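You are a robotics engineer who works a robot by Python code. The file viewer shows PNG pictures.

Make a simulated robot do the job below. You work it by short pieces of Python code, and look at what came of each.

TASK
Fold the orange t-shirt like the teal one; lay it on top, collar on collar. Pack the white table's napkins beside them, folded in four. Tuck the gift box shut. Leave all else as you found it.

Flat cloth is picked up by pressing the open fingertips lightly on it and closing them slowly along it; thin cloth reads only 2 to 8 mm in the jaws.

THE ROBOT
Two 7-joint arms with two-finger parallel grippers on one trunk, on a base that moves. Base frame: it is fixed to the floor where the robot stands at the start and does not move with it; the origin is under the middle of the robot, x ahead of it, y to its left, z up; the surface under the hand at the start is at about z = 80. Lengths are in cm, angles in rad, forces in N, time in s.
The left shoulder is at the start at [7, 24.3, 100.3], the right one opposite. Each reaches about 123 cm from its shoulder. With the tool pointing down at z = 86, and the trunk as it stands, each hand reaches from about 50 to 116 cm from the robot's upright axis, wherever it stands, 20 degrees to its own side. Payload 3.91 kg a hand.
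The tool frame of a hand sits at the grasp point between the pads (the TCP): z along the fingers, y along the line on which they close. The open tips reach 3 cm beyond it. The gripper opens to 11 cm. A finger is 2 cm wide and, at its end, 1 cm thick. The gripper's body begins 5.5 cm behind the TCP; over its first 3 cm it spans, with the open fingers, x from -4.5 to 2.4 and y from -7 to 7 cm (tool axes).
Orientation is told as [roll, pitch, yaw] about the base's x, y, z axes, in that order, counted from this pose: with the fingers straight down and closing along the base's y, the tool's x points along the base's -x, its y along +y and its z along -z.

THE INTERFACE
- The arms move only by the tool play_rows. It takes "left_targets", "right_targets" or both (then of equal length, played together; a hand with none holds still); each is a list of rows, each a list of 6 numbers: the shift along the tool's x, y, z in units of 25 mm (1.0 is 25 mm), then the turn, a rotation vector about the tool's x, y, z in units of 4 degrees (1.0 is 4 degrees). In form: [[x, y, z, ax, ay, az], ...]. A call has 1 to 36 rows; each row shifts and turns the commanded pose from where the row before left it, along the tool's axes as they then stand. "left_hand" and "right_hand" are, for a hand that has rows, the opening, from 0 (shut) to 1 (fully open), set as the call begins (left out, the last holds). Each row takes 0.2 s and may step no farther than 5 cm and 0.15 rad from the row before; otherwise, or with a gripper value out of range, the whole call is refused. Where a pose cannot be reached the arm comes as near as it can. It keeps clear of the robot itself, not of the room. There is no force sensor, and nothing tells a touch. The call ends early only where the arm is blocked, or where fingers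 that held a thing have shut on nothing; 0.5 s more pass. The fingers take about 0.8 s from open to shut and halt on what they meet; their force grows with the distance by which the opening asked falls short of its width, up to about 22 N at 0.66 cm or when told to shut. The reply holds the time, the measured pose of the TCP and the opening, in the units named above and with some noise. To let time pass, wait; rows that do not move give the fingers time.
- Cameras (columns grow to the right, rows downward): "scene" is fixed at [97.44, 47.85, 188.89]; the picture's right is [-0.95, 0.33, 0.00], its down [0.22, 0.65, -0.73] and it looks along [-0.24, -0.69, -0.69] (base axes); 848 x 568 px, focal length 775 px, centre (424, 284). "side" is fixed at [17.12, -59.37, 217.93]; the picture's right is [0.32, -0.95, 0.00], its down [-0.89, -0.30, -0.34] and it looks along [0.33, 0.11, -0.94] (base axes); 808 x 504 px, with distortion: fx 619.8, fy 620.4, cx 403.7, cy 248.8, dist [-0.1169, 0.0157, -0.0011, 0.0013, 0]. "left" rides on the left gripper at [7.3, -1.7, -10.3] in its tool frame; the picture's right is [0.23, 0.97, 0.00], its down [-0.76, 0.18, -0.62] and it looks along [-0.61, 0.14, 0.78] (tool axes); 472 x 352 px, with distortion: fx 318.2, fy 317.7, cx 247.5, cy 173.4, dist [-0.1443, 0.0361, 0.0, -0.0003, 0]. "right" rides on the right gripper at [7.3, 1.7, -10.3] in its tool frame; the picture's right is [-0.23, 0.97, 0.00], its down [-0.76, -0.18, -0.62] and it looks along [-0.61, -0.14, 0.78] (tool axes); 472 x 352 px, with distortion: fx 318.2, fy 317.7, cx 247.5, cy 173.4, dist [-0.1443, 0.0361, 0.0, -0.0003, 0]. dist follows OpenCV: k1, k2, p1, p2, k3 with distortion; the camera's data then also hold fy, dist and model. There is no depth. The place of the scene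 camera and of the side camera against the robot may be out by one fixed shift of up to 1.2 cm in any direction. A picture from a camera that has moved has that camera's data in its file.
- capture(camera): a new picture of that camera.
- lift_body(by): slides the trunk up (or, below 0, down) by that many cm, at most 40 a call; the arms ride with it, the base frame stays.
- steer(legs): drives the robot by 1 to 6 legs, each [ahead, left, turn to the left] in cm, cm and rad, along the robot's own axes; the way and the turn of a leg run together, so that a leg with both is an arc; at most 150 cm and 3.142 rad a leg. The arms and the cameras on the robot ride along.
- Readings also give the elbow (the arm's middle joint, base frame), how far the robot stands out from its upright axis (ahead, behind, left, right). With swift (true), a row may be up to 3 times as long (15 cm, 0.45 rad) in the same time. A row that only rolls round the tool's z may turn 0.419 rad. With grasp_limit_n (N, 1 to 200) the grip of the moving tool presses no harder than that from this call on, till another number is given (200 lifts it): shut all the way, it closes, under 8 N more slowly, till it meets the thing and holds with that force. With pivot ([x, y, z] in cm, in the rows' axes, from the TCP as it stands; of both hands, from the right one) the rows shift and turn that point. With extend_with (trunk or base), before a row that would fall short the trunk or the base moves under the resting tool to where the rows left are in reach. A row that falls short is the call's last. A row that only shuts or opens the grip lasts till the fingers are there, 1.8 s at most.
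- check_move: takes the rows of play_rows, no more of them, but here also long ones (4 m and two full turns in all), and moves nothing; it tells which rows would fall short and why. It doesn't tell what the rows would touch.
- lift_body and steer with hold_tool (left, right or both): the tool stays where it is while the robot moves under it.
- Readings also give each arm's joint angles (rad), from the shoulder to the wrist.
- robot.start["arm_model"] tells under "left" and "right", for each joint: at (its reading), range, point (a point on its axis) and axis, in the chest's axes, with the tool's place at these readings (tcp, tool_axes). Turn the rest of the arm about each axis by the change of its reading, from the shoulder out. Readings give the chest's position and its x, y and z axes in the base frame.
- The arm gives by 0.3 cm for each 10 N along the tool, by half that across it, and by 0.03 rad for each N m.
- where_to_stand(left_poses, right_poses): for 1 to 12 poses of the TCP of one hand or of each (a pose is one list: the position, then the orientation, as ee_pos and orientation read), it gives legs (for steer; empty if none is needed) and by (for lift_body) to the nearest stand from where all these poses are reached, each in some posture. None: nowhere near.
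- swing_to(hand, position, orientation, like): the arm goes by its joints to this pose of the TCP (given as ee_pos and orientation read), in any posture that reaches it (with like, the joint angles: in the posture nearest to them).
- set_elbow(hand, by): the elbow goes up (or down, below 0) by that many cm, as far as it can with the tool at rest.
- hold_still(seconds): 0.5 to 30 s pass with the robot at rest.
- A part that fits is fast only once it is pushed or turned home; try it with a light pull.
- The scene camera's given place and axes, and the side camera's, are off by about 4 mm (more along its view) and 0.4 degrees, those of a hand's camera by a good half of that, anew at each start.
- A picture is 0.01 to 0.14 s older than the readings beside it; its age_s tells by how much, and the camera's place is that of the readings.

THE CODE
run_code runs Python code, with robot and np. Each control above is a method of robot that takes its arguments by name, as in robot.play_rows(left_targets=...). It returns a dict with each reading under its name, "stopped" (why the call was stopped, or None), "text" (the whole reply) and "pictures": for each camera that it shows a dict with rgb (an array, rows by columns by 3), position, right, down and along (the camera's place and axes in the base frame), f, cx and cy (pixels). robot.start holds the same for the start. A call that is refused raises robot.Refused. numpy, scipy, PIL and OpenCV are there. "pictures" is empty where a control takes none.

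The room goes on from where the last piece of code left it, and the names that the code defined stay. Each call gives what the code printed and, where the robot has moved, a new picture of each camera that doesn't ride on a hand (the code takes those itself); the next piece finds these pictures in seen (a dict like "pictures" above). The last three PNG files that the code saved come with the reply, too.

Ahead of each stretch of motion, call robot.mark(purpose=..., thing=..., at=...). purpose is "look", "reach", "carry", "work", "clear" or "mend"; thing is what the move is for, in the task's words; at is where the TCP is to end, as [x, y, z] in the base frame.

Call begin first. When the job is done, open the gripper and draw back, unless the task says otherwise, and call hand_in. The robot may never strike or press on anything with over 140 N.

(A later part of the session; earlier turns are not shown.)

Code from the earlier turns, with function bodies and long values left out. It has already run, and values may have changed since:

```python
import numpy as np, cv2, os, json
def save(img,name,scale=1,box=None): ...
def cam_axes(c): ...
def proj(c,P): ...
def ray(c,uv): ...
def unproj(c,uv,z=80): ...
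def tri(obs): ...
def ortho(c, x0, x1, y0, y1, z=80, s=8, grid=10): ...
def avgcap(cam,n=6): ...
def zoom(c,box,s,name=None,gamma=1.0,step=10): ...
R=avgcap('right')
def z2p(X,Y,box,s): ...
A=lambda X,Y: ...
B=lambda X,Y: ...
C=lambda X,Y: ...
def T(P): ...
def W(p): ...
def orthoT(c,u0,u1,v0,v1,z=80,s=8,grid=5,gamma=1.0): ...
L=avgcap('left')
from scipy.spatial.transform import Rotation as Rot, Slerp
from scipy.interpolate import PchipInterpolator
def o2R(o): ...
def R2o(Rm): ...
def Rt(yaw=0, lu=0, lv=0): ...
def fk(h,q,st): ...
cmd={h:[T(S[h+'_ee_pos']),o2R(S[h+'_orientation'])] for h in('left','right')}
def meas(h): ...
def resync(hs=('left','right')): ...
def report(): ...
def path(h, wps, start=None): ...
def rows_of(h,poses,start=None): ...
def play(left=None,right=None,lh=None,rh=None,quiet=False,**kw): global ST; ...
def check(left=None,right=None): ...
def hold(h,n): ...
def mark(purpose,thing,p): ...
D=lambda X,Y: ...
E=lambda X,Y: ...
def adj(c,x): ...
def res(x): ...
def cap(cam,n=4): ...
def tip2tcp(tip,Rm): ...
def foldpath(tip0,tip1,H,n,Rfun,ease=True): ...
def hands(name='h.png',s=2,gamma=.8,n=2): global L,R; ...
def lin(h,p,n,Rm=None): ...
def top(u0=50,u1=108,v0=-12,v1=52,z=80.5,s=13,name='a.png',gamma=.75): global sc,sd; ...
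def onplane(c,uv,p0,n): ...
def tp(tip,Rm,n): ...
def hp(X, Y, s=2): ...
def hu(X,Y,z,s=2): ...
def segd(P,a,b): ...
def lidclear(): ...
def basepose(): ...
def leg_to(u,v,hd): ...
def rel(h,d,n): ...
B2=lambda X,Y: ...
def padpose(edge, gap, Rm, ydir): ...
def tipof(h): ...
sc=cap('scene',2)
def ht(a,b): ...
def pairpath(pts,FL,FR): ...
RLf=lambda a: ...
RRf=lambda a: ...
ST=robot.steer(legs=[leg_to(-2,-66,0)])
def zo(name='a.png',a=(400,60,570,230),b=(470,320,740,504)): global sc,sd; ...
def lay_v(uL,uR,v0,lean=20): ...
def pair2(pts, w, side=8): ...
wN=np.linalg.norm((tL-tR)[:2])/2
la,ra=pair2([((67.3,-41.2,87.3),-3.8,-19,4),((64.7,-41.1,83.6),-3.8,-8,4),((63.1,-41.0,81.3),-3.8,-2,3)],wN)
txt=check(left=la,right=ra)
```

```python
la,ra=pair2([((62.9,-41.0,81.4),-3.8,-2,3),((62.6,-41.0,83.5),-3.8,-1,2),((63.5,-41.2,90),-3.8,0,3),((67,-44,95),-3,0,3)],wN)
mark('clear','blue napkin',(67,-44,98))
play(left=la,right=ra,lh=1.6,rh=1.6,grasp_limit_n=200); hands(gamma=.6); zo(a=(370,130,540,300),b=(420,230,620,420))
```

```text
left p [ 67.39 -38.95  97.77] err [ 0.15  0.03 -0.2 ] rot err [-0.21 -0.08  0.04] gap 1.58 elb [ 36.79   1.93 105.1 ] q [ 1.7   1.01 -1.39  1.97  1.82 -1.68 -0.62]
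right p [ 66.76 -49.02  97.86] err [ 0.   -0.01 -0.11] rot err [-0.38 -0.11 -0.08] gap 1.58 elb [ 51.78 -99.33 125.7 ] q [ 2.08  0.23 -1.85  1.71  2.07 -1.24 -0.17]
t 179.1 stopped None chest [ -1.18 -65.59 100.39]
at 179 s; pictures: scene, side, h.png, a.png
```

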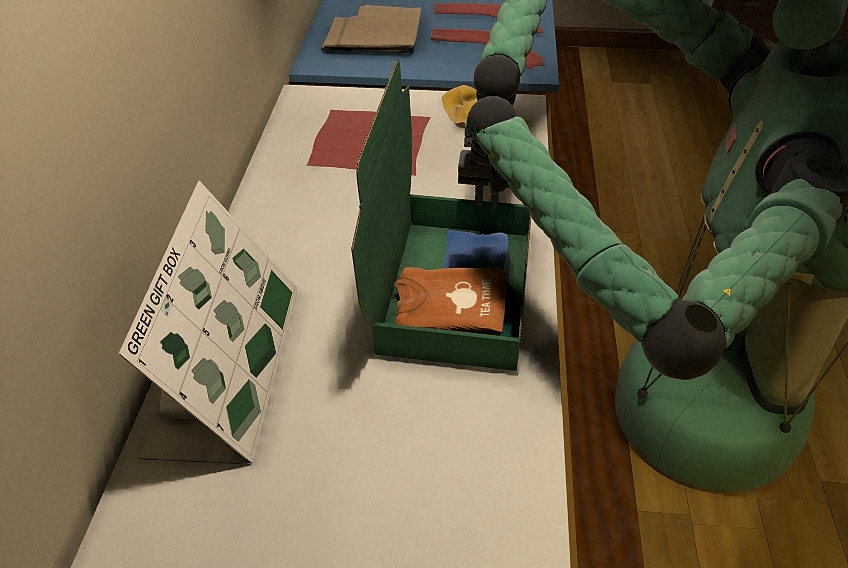

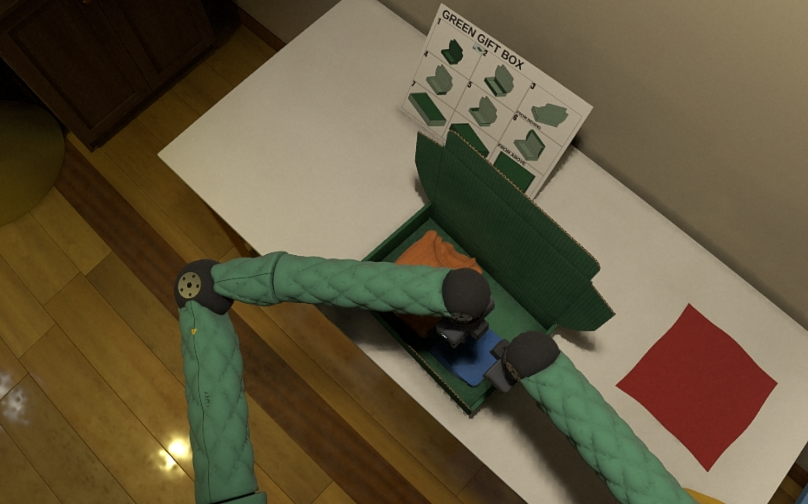

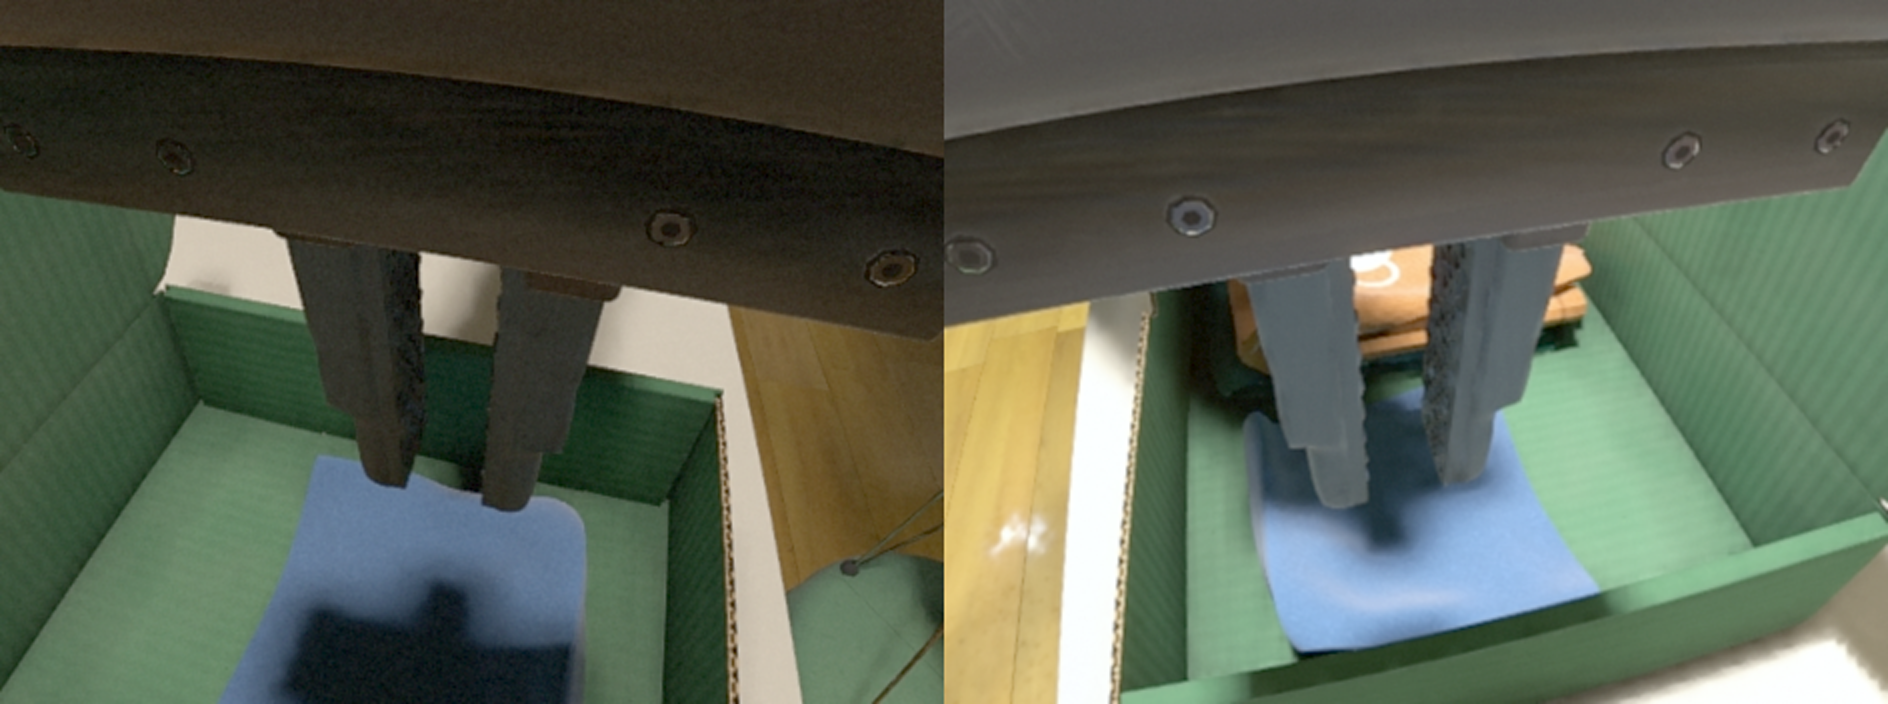

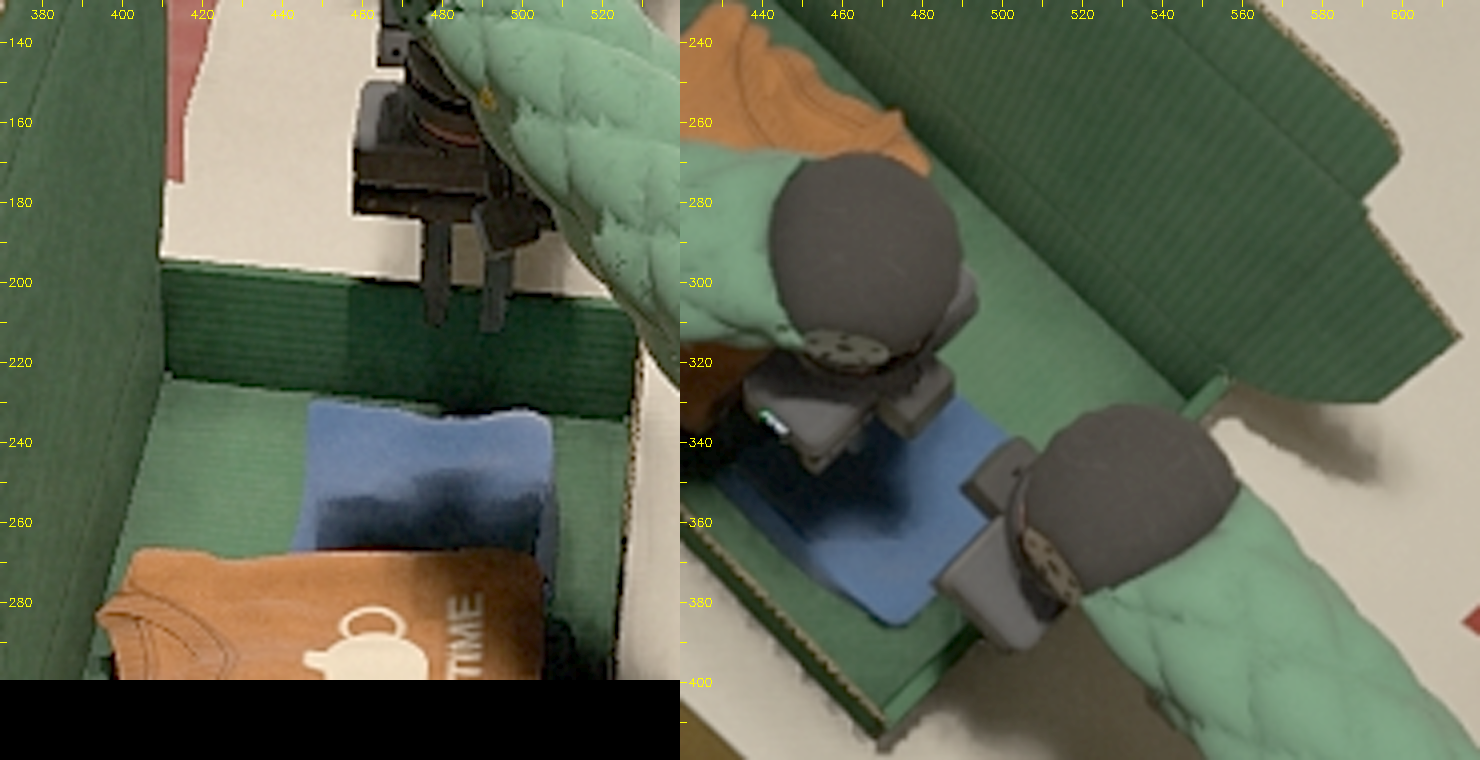

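```python
save(np.hstack([orthoT(L,54,86,-54,-30,z=80.8,s=24,grid=2,gamma=.6),orthoT(R,54,86,-54,-30,z=80.8,s=24,grid=2,gamma=.8),orthoT(sc,54,86,-54,-30,z=80.8,s=24,grid=2,gamma=.7)]),'c.png')
FRr=Rt(-3.6,-10,0); FLr=Rt(-3.6,0,0)
la=path('left',[tp((67,-60,95),Rt(-65,0,4),6),tp((71,-76,93),Rt(-35,0,0),6),tp((82,-84,89),Rt(-10),5),tp((87,-84.5,84.5),FLr,4)])
ra=path('right',[tp((70,-74,95),Rt(60,0,-4),6),tp((88,-88,93),Rt(28,-3,0),7),tp((104,-86.5,89),Rt(2,-8,0),5),tp((109.2,-85.9,84.5),FRr,3)])
txt=check(left=la+path('left',[tp((87,-84.5,80),FLr,2)],start=la[-1]),right=ra+path('right',[tp((109.2,-85.9,80),FRr,2)],start=ra[-1])); print(txt)
if txt.startswith('every'):
    mark('reach','red napkin',(109,-86,83.2))
    play(left=la,right=ra,lh=3.2,rh=3.2); lidclear(); hands(gamma=.7)
```

```text
every row is in reach
Traceback (most recent call last):
  File "code56", line 9, in <module>
    play(left=la,right=ra,lh=3.2,rh=3.2); lidclear(); hands(gamma=.7)
    ~~~~^^^^^^^^^^^^^^^^^^^^^^^^^^^^^^^^
  File "code6", line 59, in play
    assert np.linalg.norm(rr[:,:3],axis=1).max()*2.5<=4.99,(h,'step',np.linalg.norm(rr[:,:3],axis=1)*2.5)
           ^^^^^^^^^^^^^^^^^^^^^^^^^^^^^^^^^^^^^^^^^^^^^^^
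AssertionError: ('right', 'step', array([5.12, 4.87, 4.54, 4.14, 3.68, 3.14, 3.04, 3.39, 3.62, 3.69, 3.59, 3.36, 3.02, 3.15, 3.52, 3.58, 3.33, 2.78, 2.39, 2.32, 2.2 ]))
at 179 s; pictures: scene, side, c.png
```

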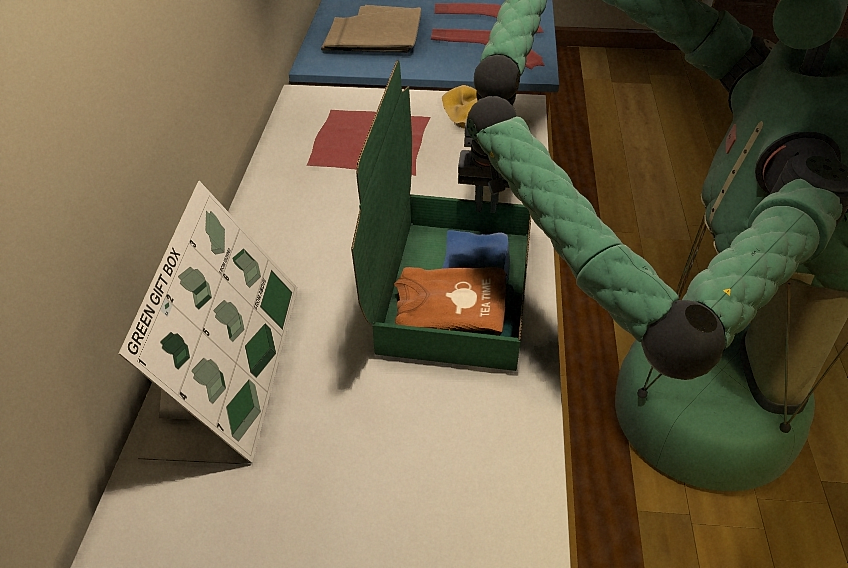

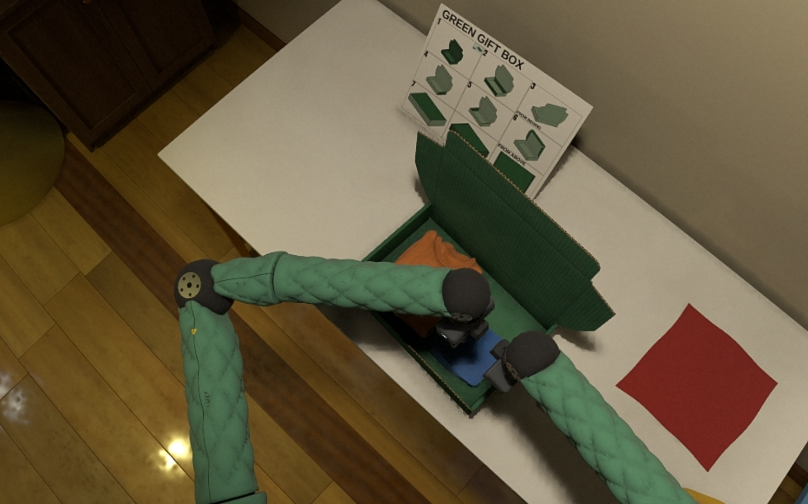

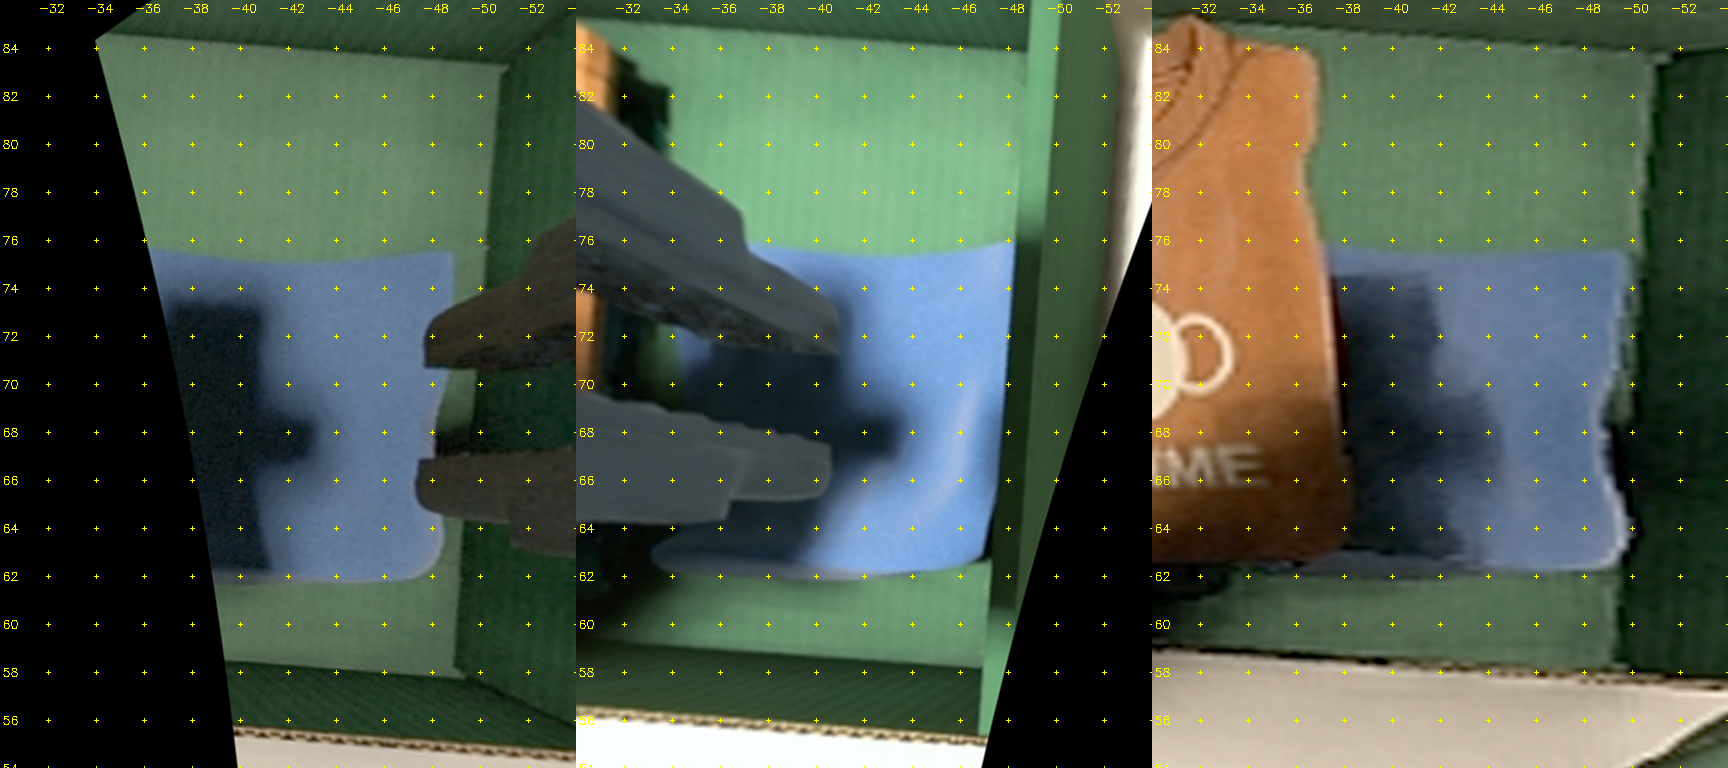

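```python
from scipy.interpolate import CubicHermiteSpline
def path(h,wps,start=None):
    p0,Rp=cmd[h] if start is None else start
    ts=[0]; ps=[np.array(p0,float)]; Rs=[Rp]
    for p,Rm,n in wps:
        ts.append(ts[-1]+n); ps.append(ps[-1] if p is None else np.array(p,float)); Rs.append(Rs[-1] if Rm is None else Rm)
    tt=np.arange(1,ts[-1]+1); ps=np.array(ps)
    dv=PchipInterpolator(ts,ps).derivative()(ts)
    dv[0]=.6*(ps[1]-ps[0])/(ts[1]-ts[0]); dv[-1]=.6*(ps[-1]-ps[-2])/(ts[-1]-ts[-2])
    P=CubicHermiteSpline(ts,ps,dv)(tt)
    RR=Slerp(ts,Rot.from_matrix(np.array(Rs)))(tt).as_matrix()
    return list(zip(P,RR))
la=path('left',[tp((67,-60,95),Rt(-65,0,4),7),tp((71,-76,93),Rt(-35,0,0),6),tp((82,-84,89),Rt(-10),5),tp((87,-84.5,84.5),FLr,4)])
ra=path('right',[tp((70,-74,95),Rt(60,0,-4),7),tp((88,-88,93),Rt(28,-3,0),7),tp((104,-86.5,89),Rt(2,-8,0),5),tp((109.2,-85.9,84.5),FRr,3)])
txt=check(left=la,right=ra); print(txt)
if txt.startswith('every'):
    mark('reach','red napkin',(109,-86,83.2))
    play(left=la,right=ra,lh=3.2,rh=3.2); lidclear(); hands(gamma=.7)
    save(np.hstack([orthoT(L,76,116,-104,-66,z=80.1,s=20,grid=2,gamma=.6),orthoT(R,76,116,-104,-66,z=80.1,s=20,grid=2,gamma=.8)]),'c.png')
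```

```text
every row is in reach
left p [ 86.89 -84.53  87.42] err [-0.11 -0.03 -0.08] rot err [ 0.12  0.11 -0.19] gap 3.17 elb [ 58.87 -41.99 107.  ] q [ 1.69  0.07 -1.63  1.15  1.69 -1.57  1.02]
right p [108.81 -86.02  87.57] err [ 0.14 -0.12  0.12] rot err [-0.23 -0.03  0.11] gap 3.2 elb [  57.3  -102.89  103.9 ] q [ 1.63  0.29 -1.54  0.73  1.49 -1.48  0.48]
t 186.0 stopped None chest [ -0.85 -66.1  100.48]
left wrist [ 86.93 -84.57 106.42] forearm axis to lid 12.7
right wrist [105.5  -85.95 106.28] forearm axis to lid 33.2
at 186 s; pictures: scene, side, h.png, c.png
```

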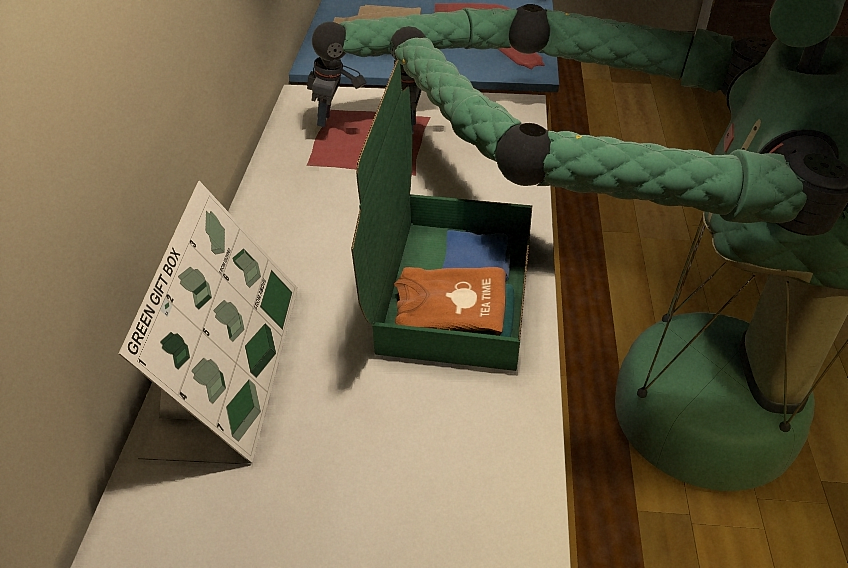

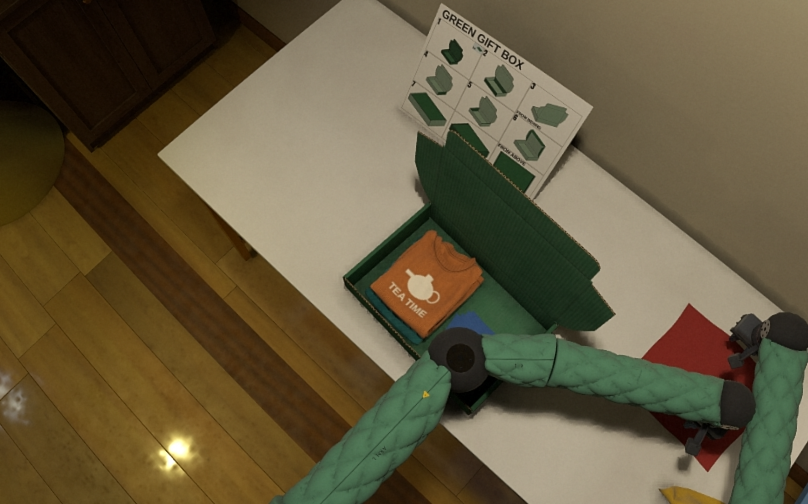

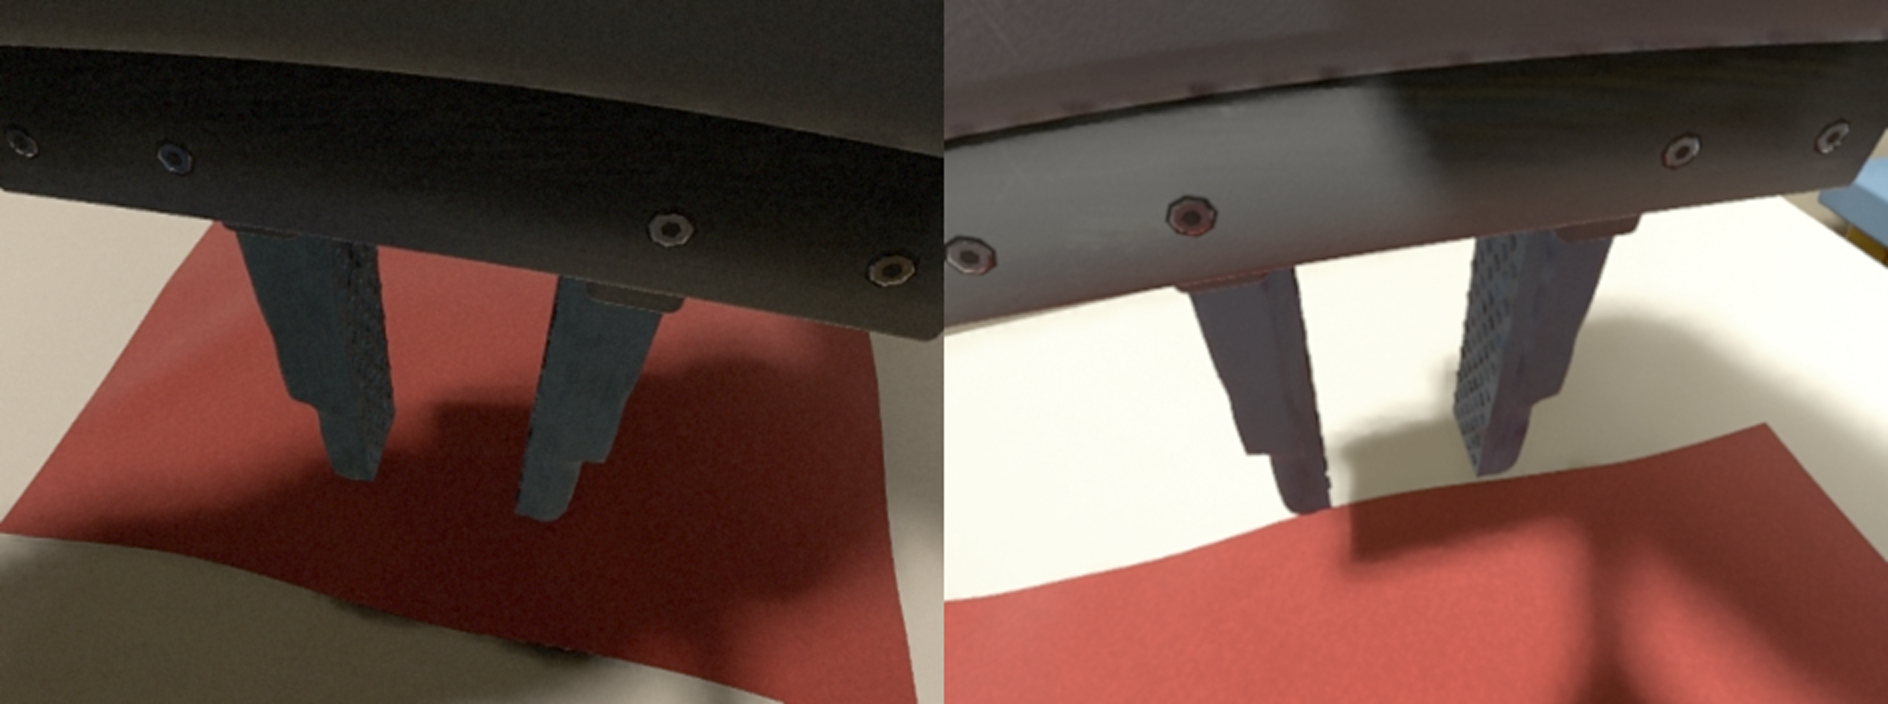

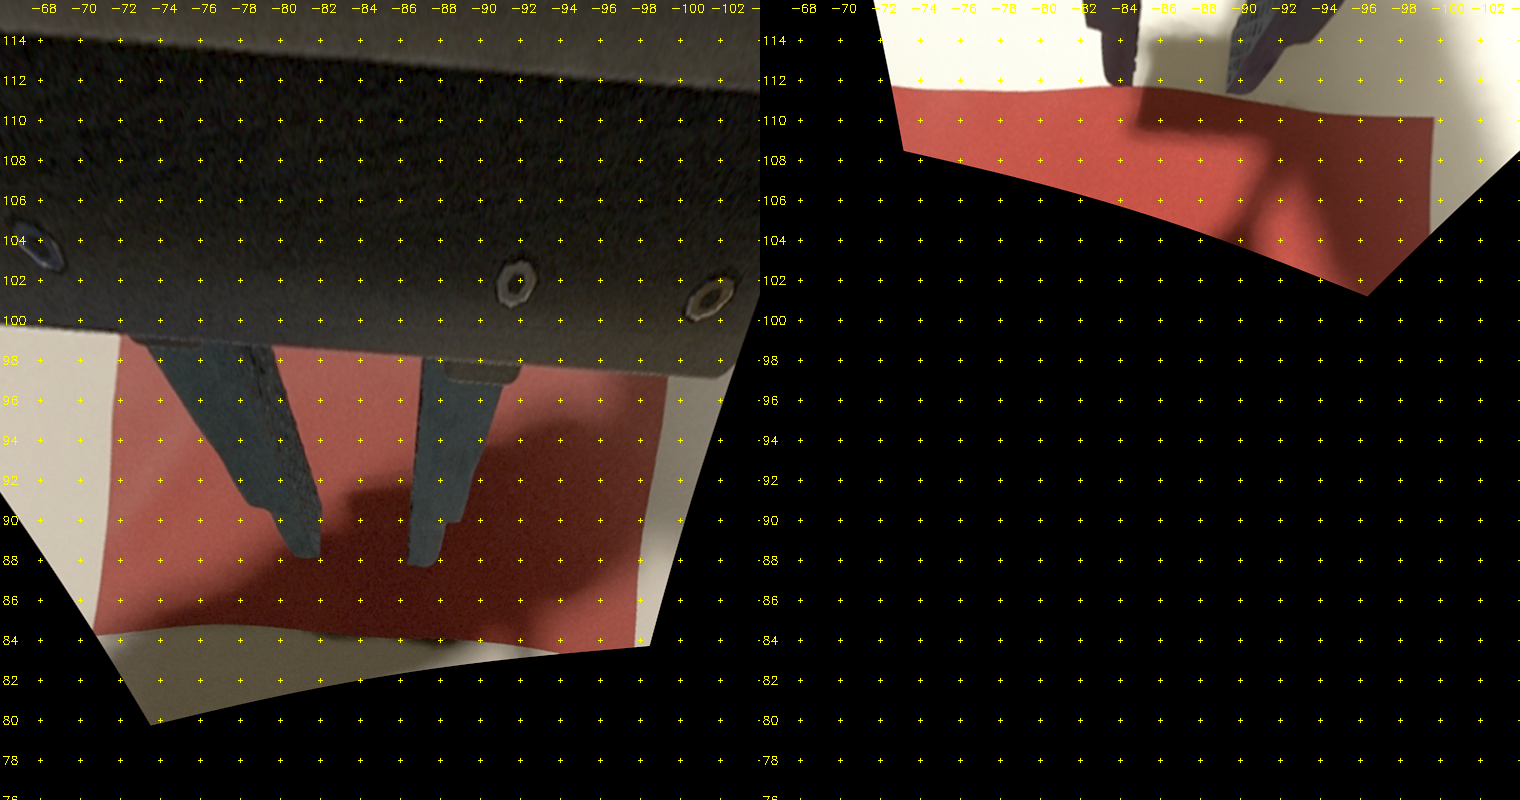

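```python
play(left=path('left',[tp((86.9,-84.45,80.7),FLr,3),tp((86.9,-84.45,79.92),FLr,2)]),right=path('right',[tp((109.1,-85.9,80.8),FRr,3),tp((109.1,-85.9,79.92),FRr,2)]))
play(left=hold('left',11),right=hold('right',11),lh=0,rh=0,grasp_limit_n=7); hands(gamma=.7)
```

```text
left p [ 86.78 -84.47  83.09] err [-0.12 -0.02  0.17] rot err [ 0.12  0.11 -0.19] gap 3.17 elb [ 59.05 -41.91 105.  ] q [ 1.66  0.07 -1.66  1.16  1.68 -1.52  1.02]
right p [108.63 -86.02  83.25] err [ 0.05 -0.12  0.38] rot err [-0.24 -0.09  0.11] gap 3.2 elb [  57.19 -103.38  102.  ] q [ 1.6   0.3  -1.57  0.75  1.5  -1.43  0.5 ]
t 187.3 stopped None chest [ -0.93 -66.1  100.41]
left p [ 86.82 -84.46  83.08] err [-0.08 -0.01  0.16] rot err [ 0.13  0.16 -0.07] gap 0.2 elb [ 59.05 -41.91 104.9 ] q [ 1.66  0.07 -1.66  1.16  1.68 -1.52  1.02]
right p [108.65 -86.02  83.24] err [ 0.07 -0.12  0.37] rot err [-0.12  0.02  0.3 ] gap 0.2 elb [  57.24 -103.24  101.9 ] q [ 1.6   0.3  -1.56  0.74  1.5  -1.43  0.49]
t 191.6 stopped None chest [ -0.97 -66.1  100.4 ]
at 192 s; pictures: scene, side, h.png
```

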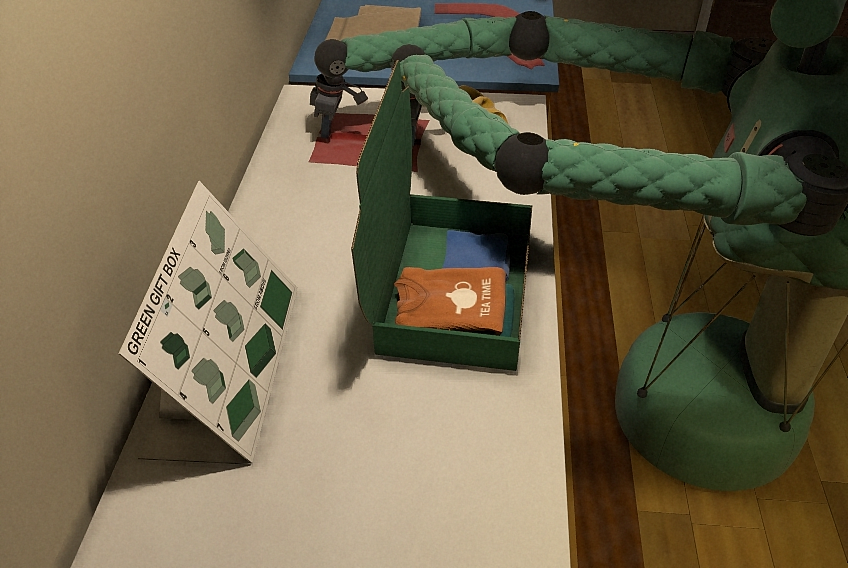

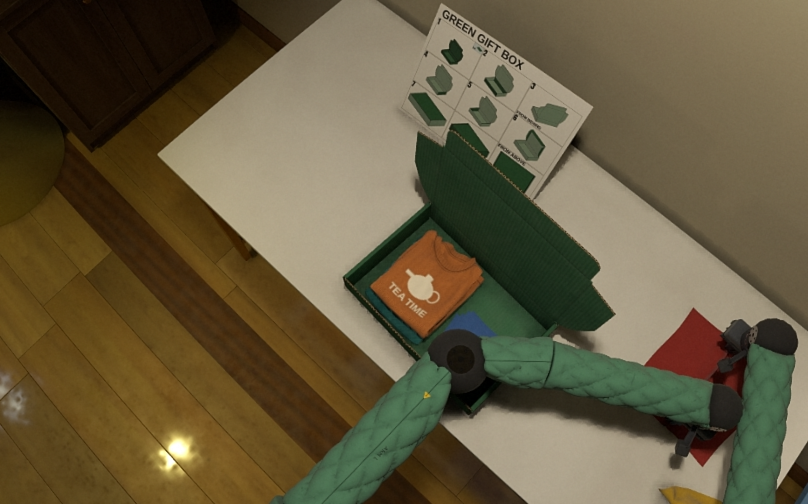

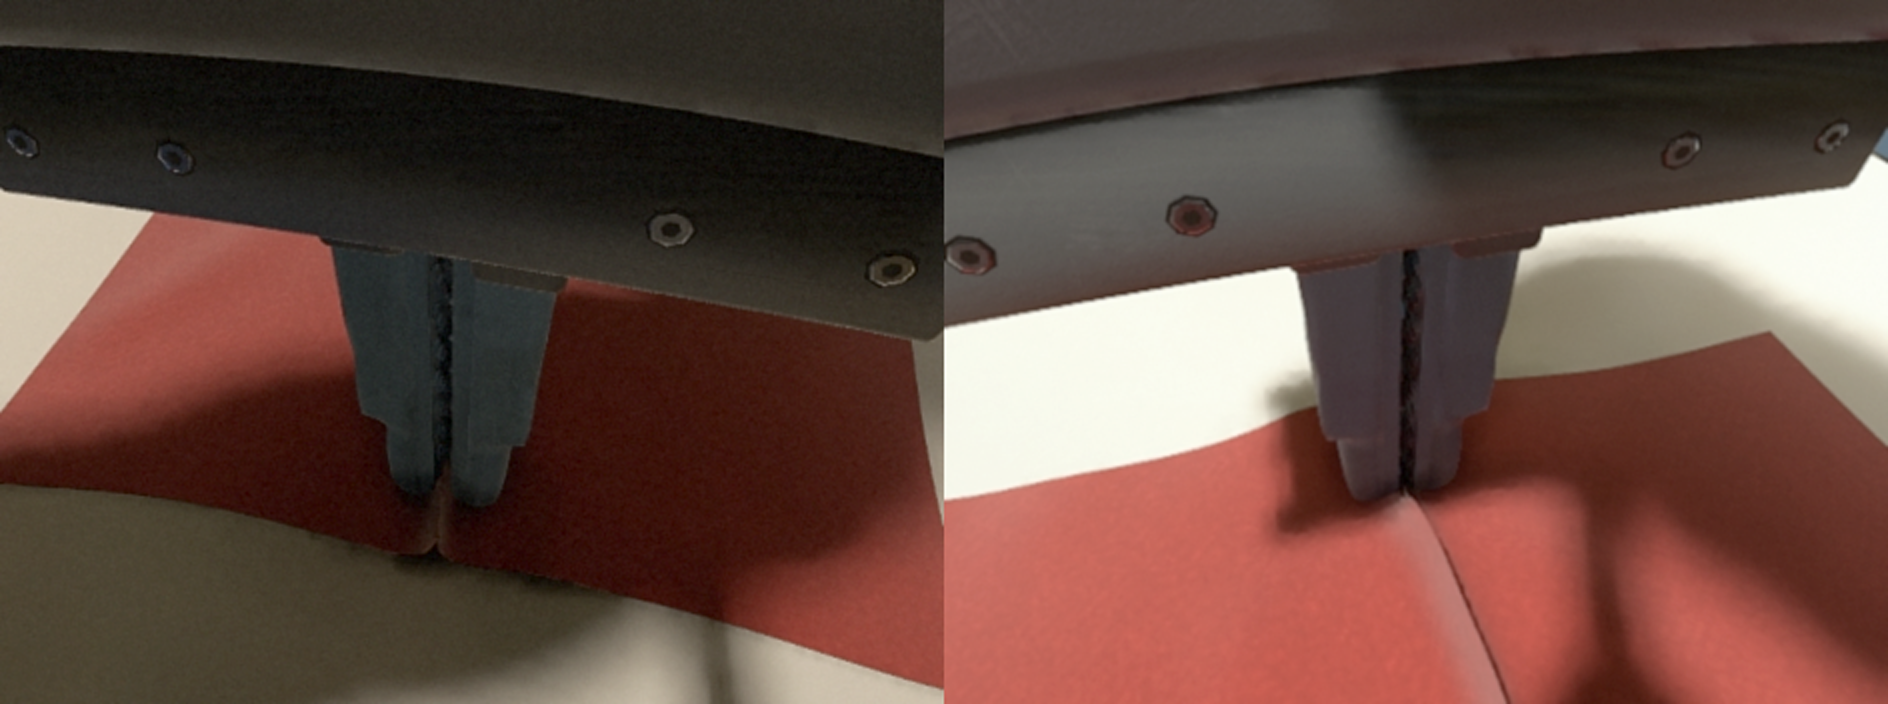

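```python
def pairu(pts,w,luR=-10):
    La=[];Ra=[]
    for c,yw,a,n in pts:
        hv=np.array([np.cos(np.radians(yw)),np.sin(np.radians(yw)),0])*w
        La.append(tp(np.array(c)-hv,Rt(yw,0,-a),n)); Ra.append(tp(np.array(c)+hv,Rt(yw,luR,-a),n))
    return path('left',La),path('right',Ra)
w=11.12
la,ra=pairu([((97.6,-85,87),-3.7,0,5),((95.5,-83.5,95),-3.5,0,5),((80,-76,96),-2,0,6),((69.5,-68.5,95),0,0,6),((68.8,-67.5,94.2),0,0,3)],w)
la=hold('left',1)+la; ra=hold('right',1)+ra
txt=check(left=la,right=ra); print(txt)
if txt.startswith('every'):
    mark('work','red napkin',(68.8,-80,84))
    play(left=la,right=ra,lh=0,rh=0,grasp_limit_n=20); lidclear(); hands(gamma=.7)
    if min(ST['left_finger_gap'],ST['right_finger_gap'])>.12 and not ST['stopped']:
        la,ra=pairu([((68.8,-68.5,91.8),0,3,3),((68.8,-71.5,90.2),0,7,3),((68.8,-76.5,85.3),0,14,4),((68.8,-80.3,81.05),0,20,4)],w)
        play(left=la,right=ra); hands('h2.png',gamma=.7)
```

```text
every row is in reach
left p [ 57.67 -67.39  97.2 ] err [-0.01  0.11  0.  ] rot err [ 0.    0.   -0.01] gap 0.2 elb [ 51.76 -17.67 113.7 ] q [ 1.84  0.54 -1.53  2.07  1.85 -1.61  1.55]
right p [ 79.32 -67.45  97.23] err [-0.08  0.05  0.08] rot err [-0.17  0.2   0.08] gap 0.17 elb [  53.4  -112.07  109.8 ] q [ 1.75  0.47 -1.51  1.66  1.58 -1.63  1.18]
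t 198.0 stopped None chest [ -1.09 -65.92 100.39]
left wrist [ 57.67 -67.39 116.2 ] forearm axis to lid 28.5
right wrist [ 76.09 -67.4  115.95] forearm axis to lid 13.8
left p [ 57.61 -81.2   83.81] err [-0.07  0.13 -0.06] rot err [-0.12  0.11 -0.01] gap 0.2 elb [ 58.06 -38.19 111.3 ] q [ 1.78  0.14 -1.74  1.84  1.77 -1.72  1.68]
right p [ 79.4  -81.29  83.93] err [-0.01  0.03  0.11] rot err [-0.09  0.    0.07] gap 0.17 elb [  44.55 -126.85   98.2 ] q [ 1.5   0.8  -1.44  1.8   1.58 -1.27  0.98]
t 201.8 stopped None chest [ -1.1  -66.19 100.33]
at 202 s; pictures: scene, side, h.png, h2.png
```

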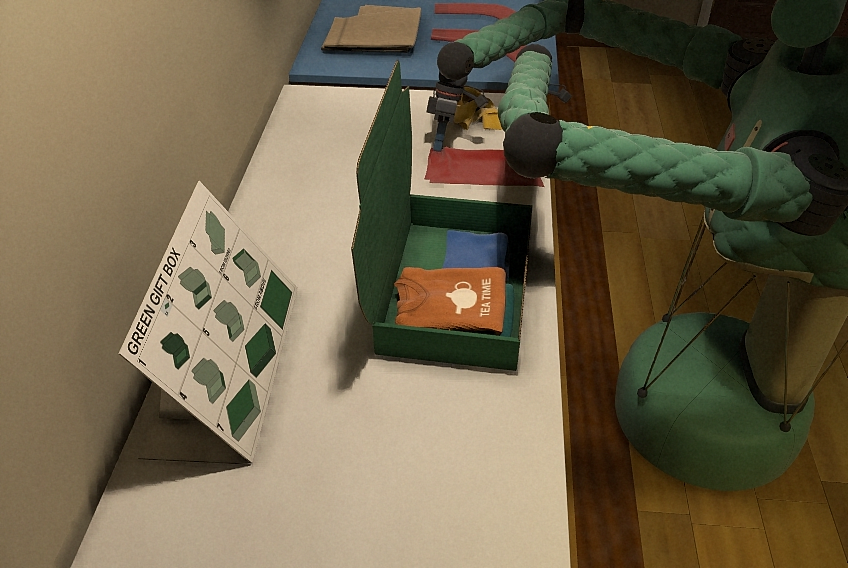

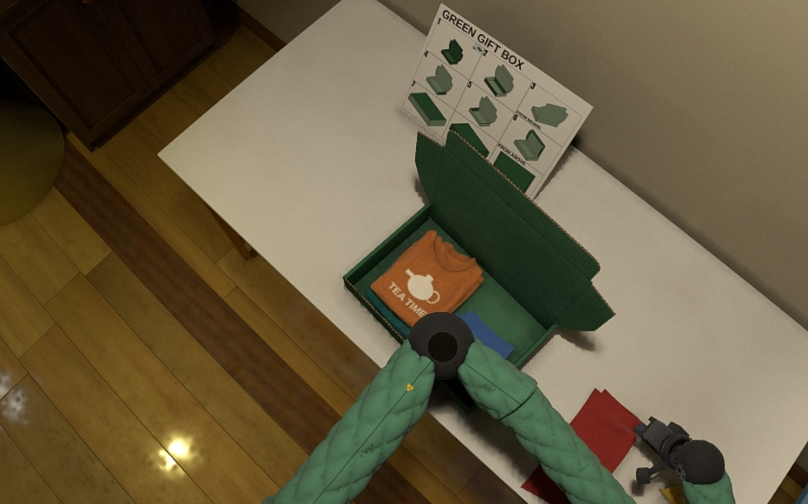

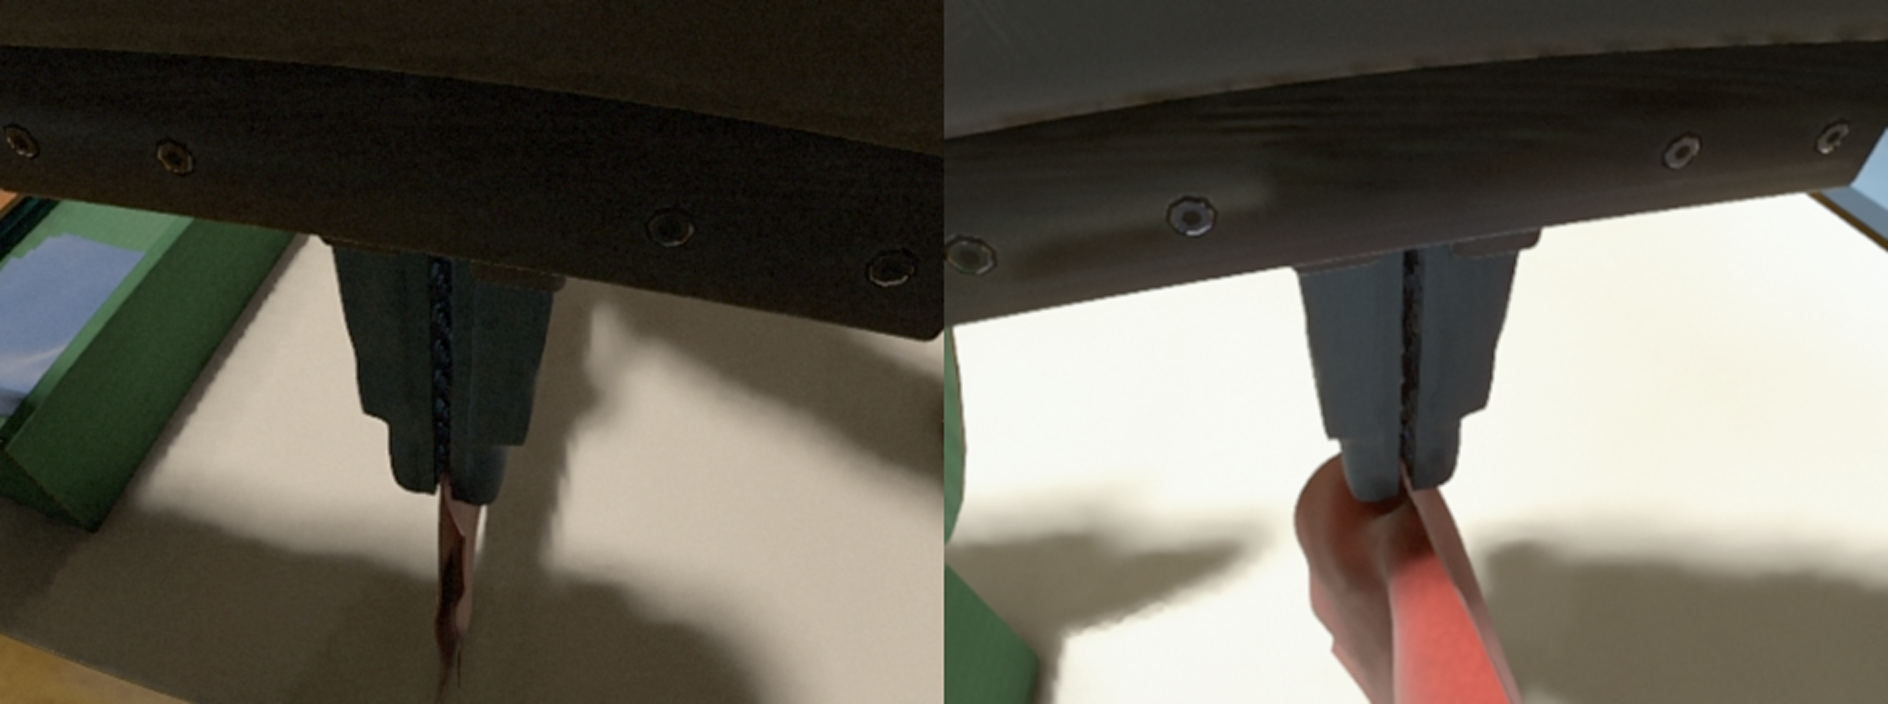

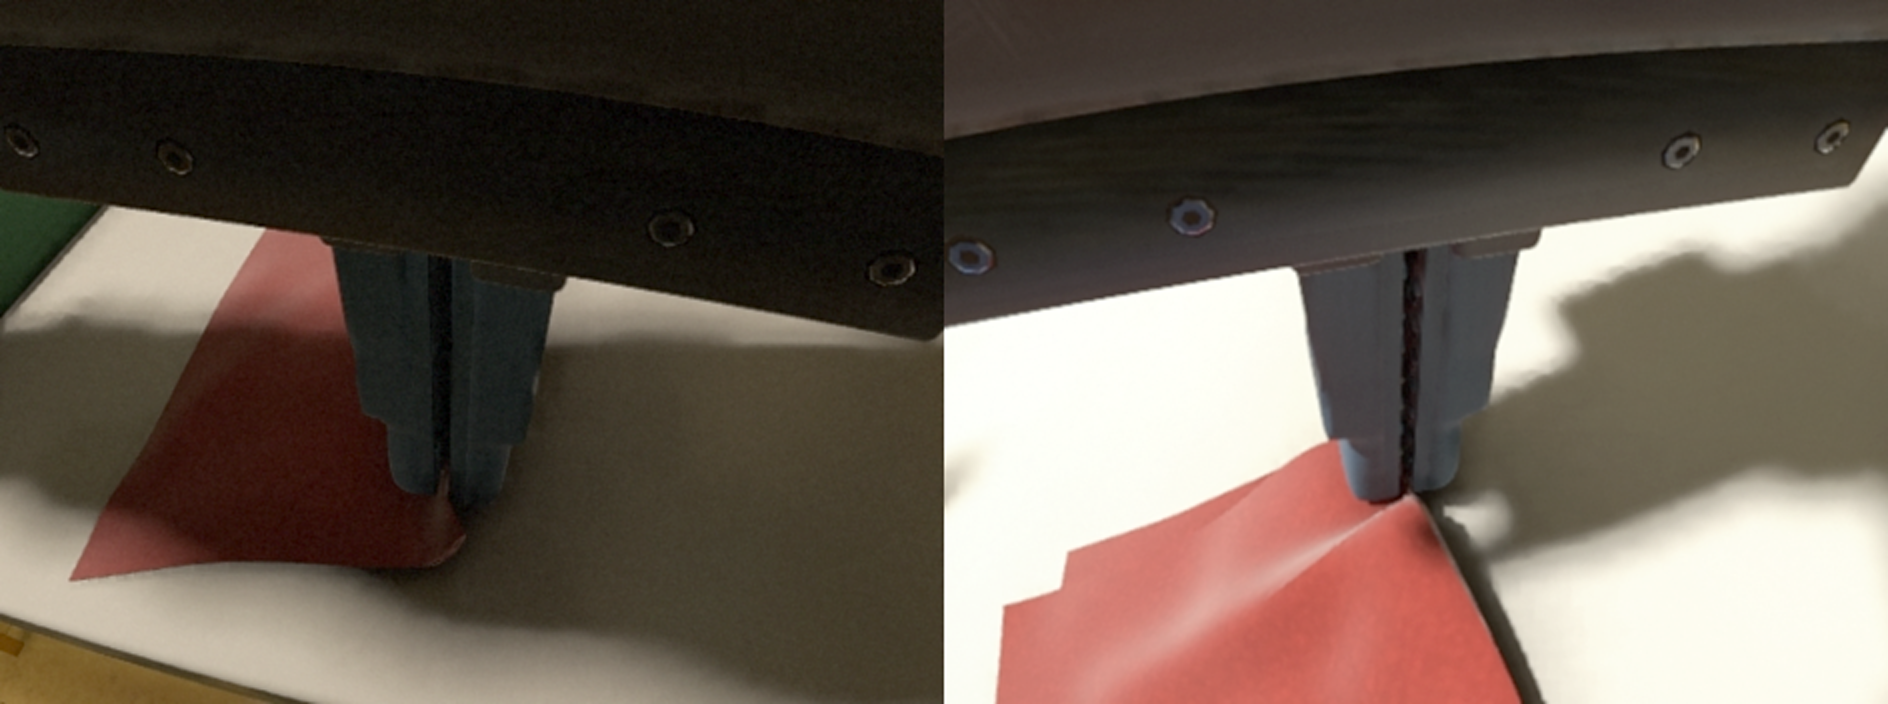

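```python
la=path('left',[tp((57.7,-80.5,81.1),Rt(0,0,-20),2),tp((57.7,-82.3,81.6),Rt(0,0,-14),3),tp((57.7,-82.5,85),Rt(-12,0,-6),3),tp((61,-74,89),Rt(-52,0,3),6),tp((67,-69.5,88),Rt(-90,0,10),6)])
ra=path('right',[tp((79.9,-80.5,81.15),Rt(0,-10,-20),2),tp((79.9,-82.3,81.7),Rt(0,-7,-14),3),tp((79.9,-83,85),Rt(12,-3,-10),3),tp((77,-84,89),Rt(52,0,-10),6),tp((70,-81.5,88),Rt(90,0,-10),6)])
print(check(left=la,right=ra))
mark('clear','red napkin',la[7][0])
play(left=la[:8],right=ra[:8],lh=1.6,rh=1.6,grasp_limit_n=200,quiet=True)
mark('reach','red napkin',(68.5,-75,83.2))
play(left=la[8:],right=ra[8:],lh=3.8,rh=3.8); hands(gamma=.6)
save(np.hstack([orthoT(L,50,88,-92,-60,z=80.2,s=22,grid=2,gamma=.6),orthoT(R,50,88,-92,-60,z=80.2,s=22,grid=2,gamma=.9)]),'c.png')
zo()
```

```text
every row is in reach
left p [ 66.98 -68.79  90.9 ] err [-0.02  0.19 -0.05] rot err [-0.2   0.17 -0.45] gap 3.8 elb [ 53.35 -17.3  103.7 ] q [ 1.63  0.55 -1.45  1.92  1.7  -1.52 -0.19]
right p [ 70.   -81.97  91.  ] err [0.   0.05 0.05] rot err [0.03 0.   0.41] gap 3.76 elb [  43.89 -127.58  101.6 ] q [ 1.58  0.82 -1.39  1.93  1.72 -1.58 -0.46]
t 207.6 stopped None chest [ -1.12 -66.03 100.38]
at 208 s; pictures: scene, side, h.png, c.png, a.png
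```

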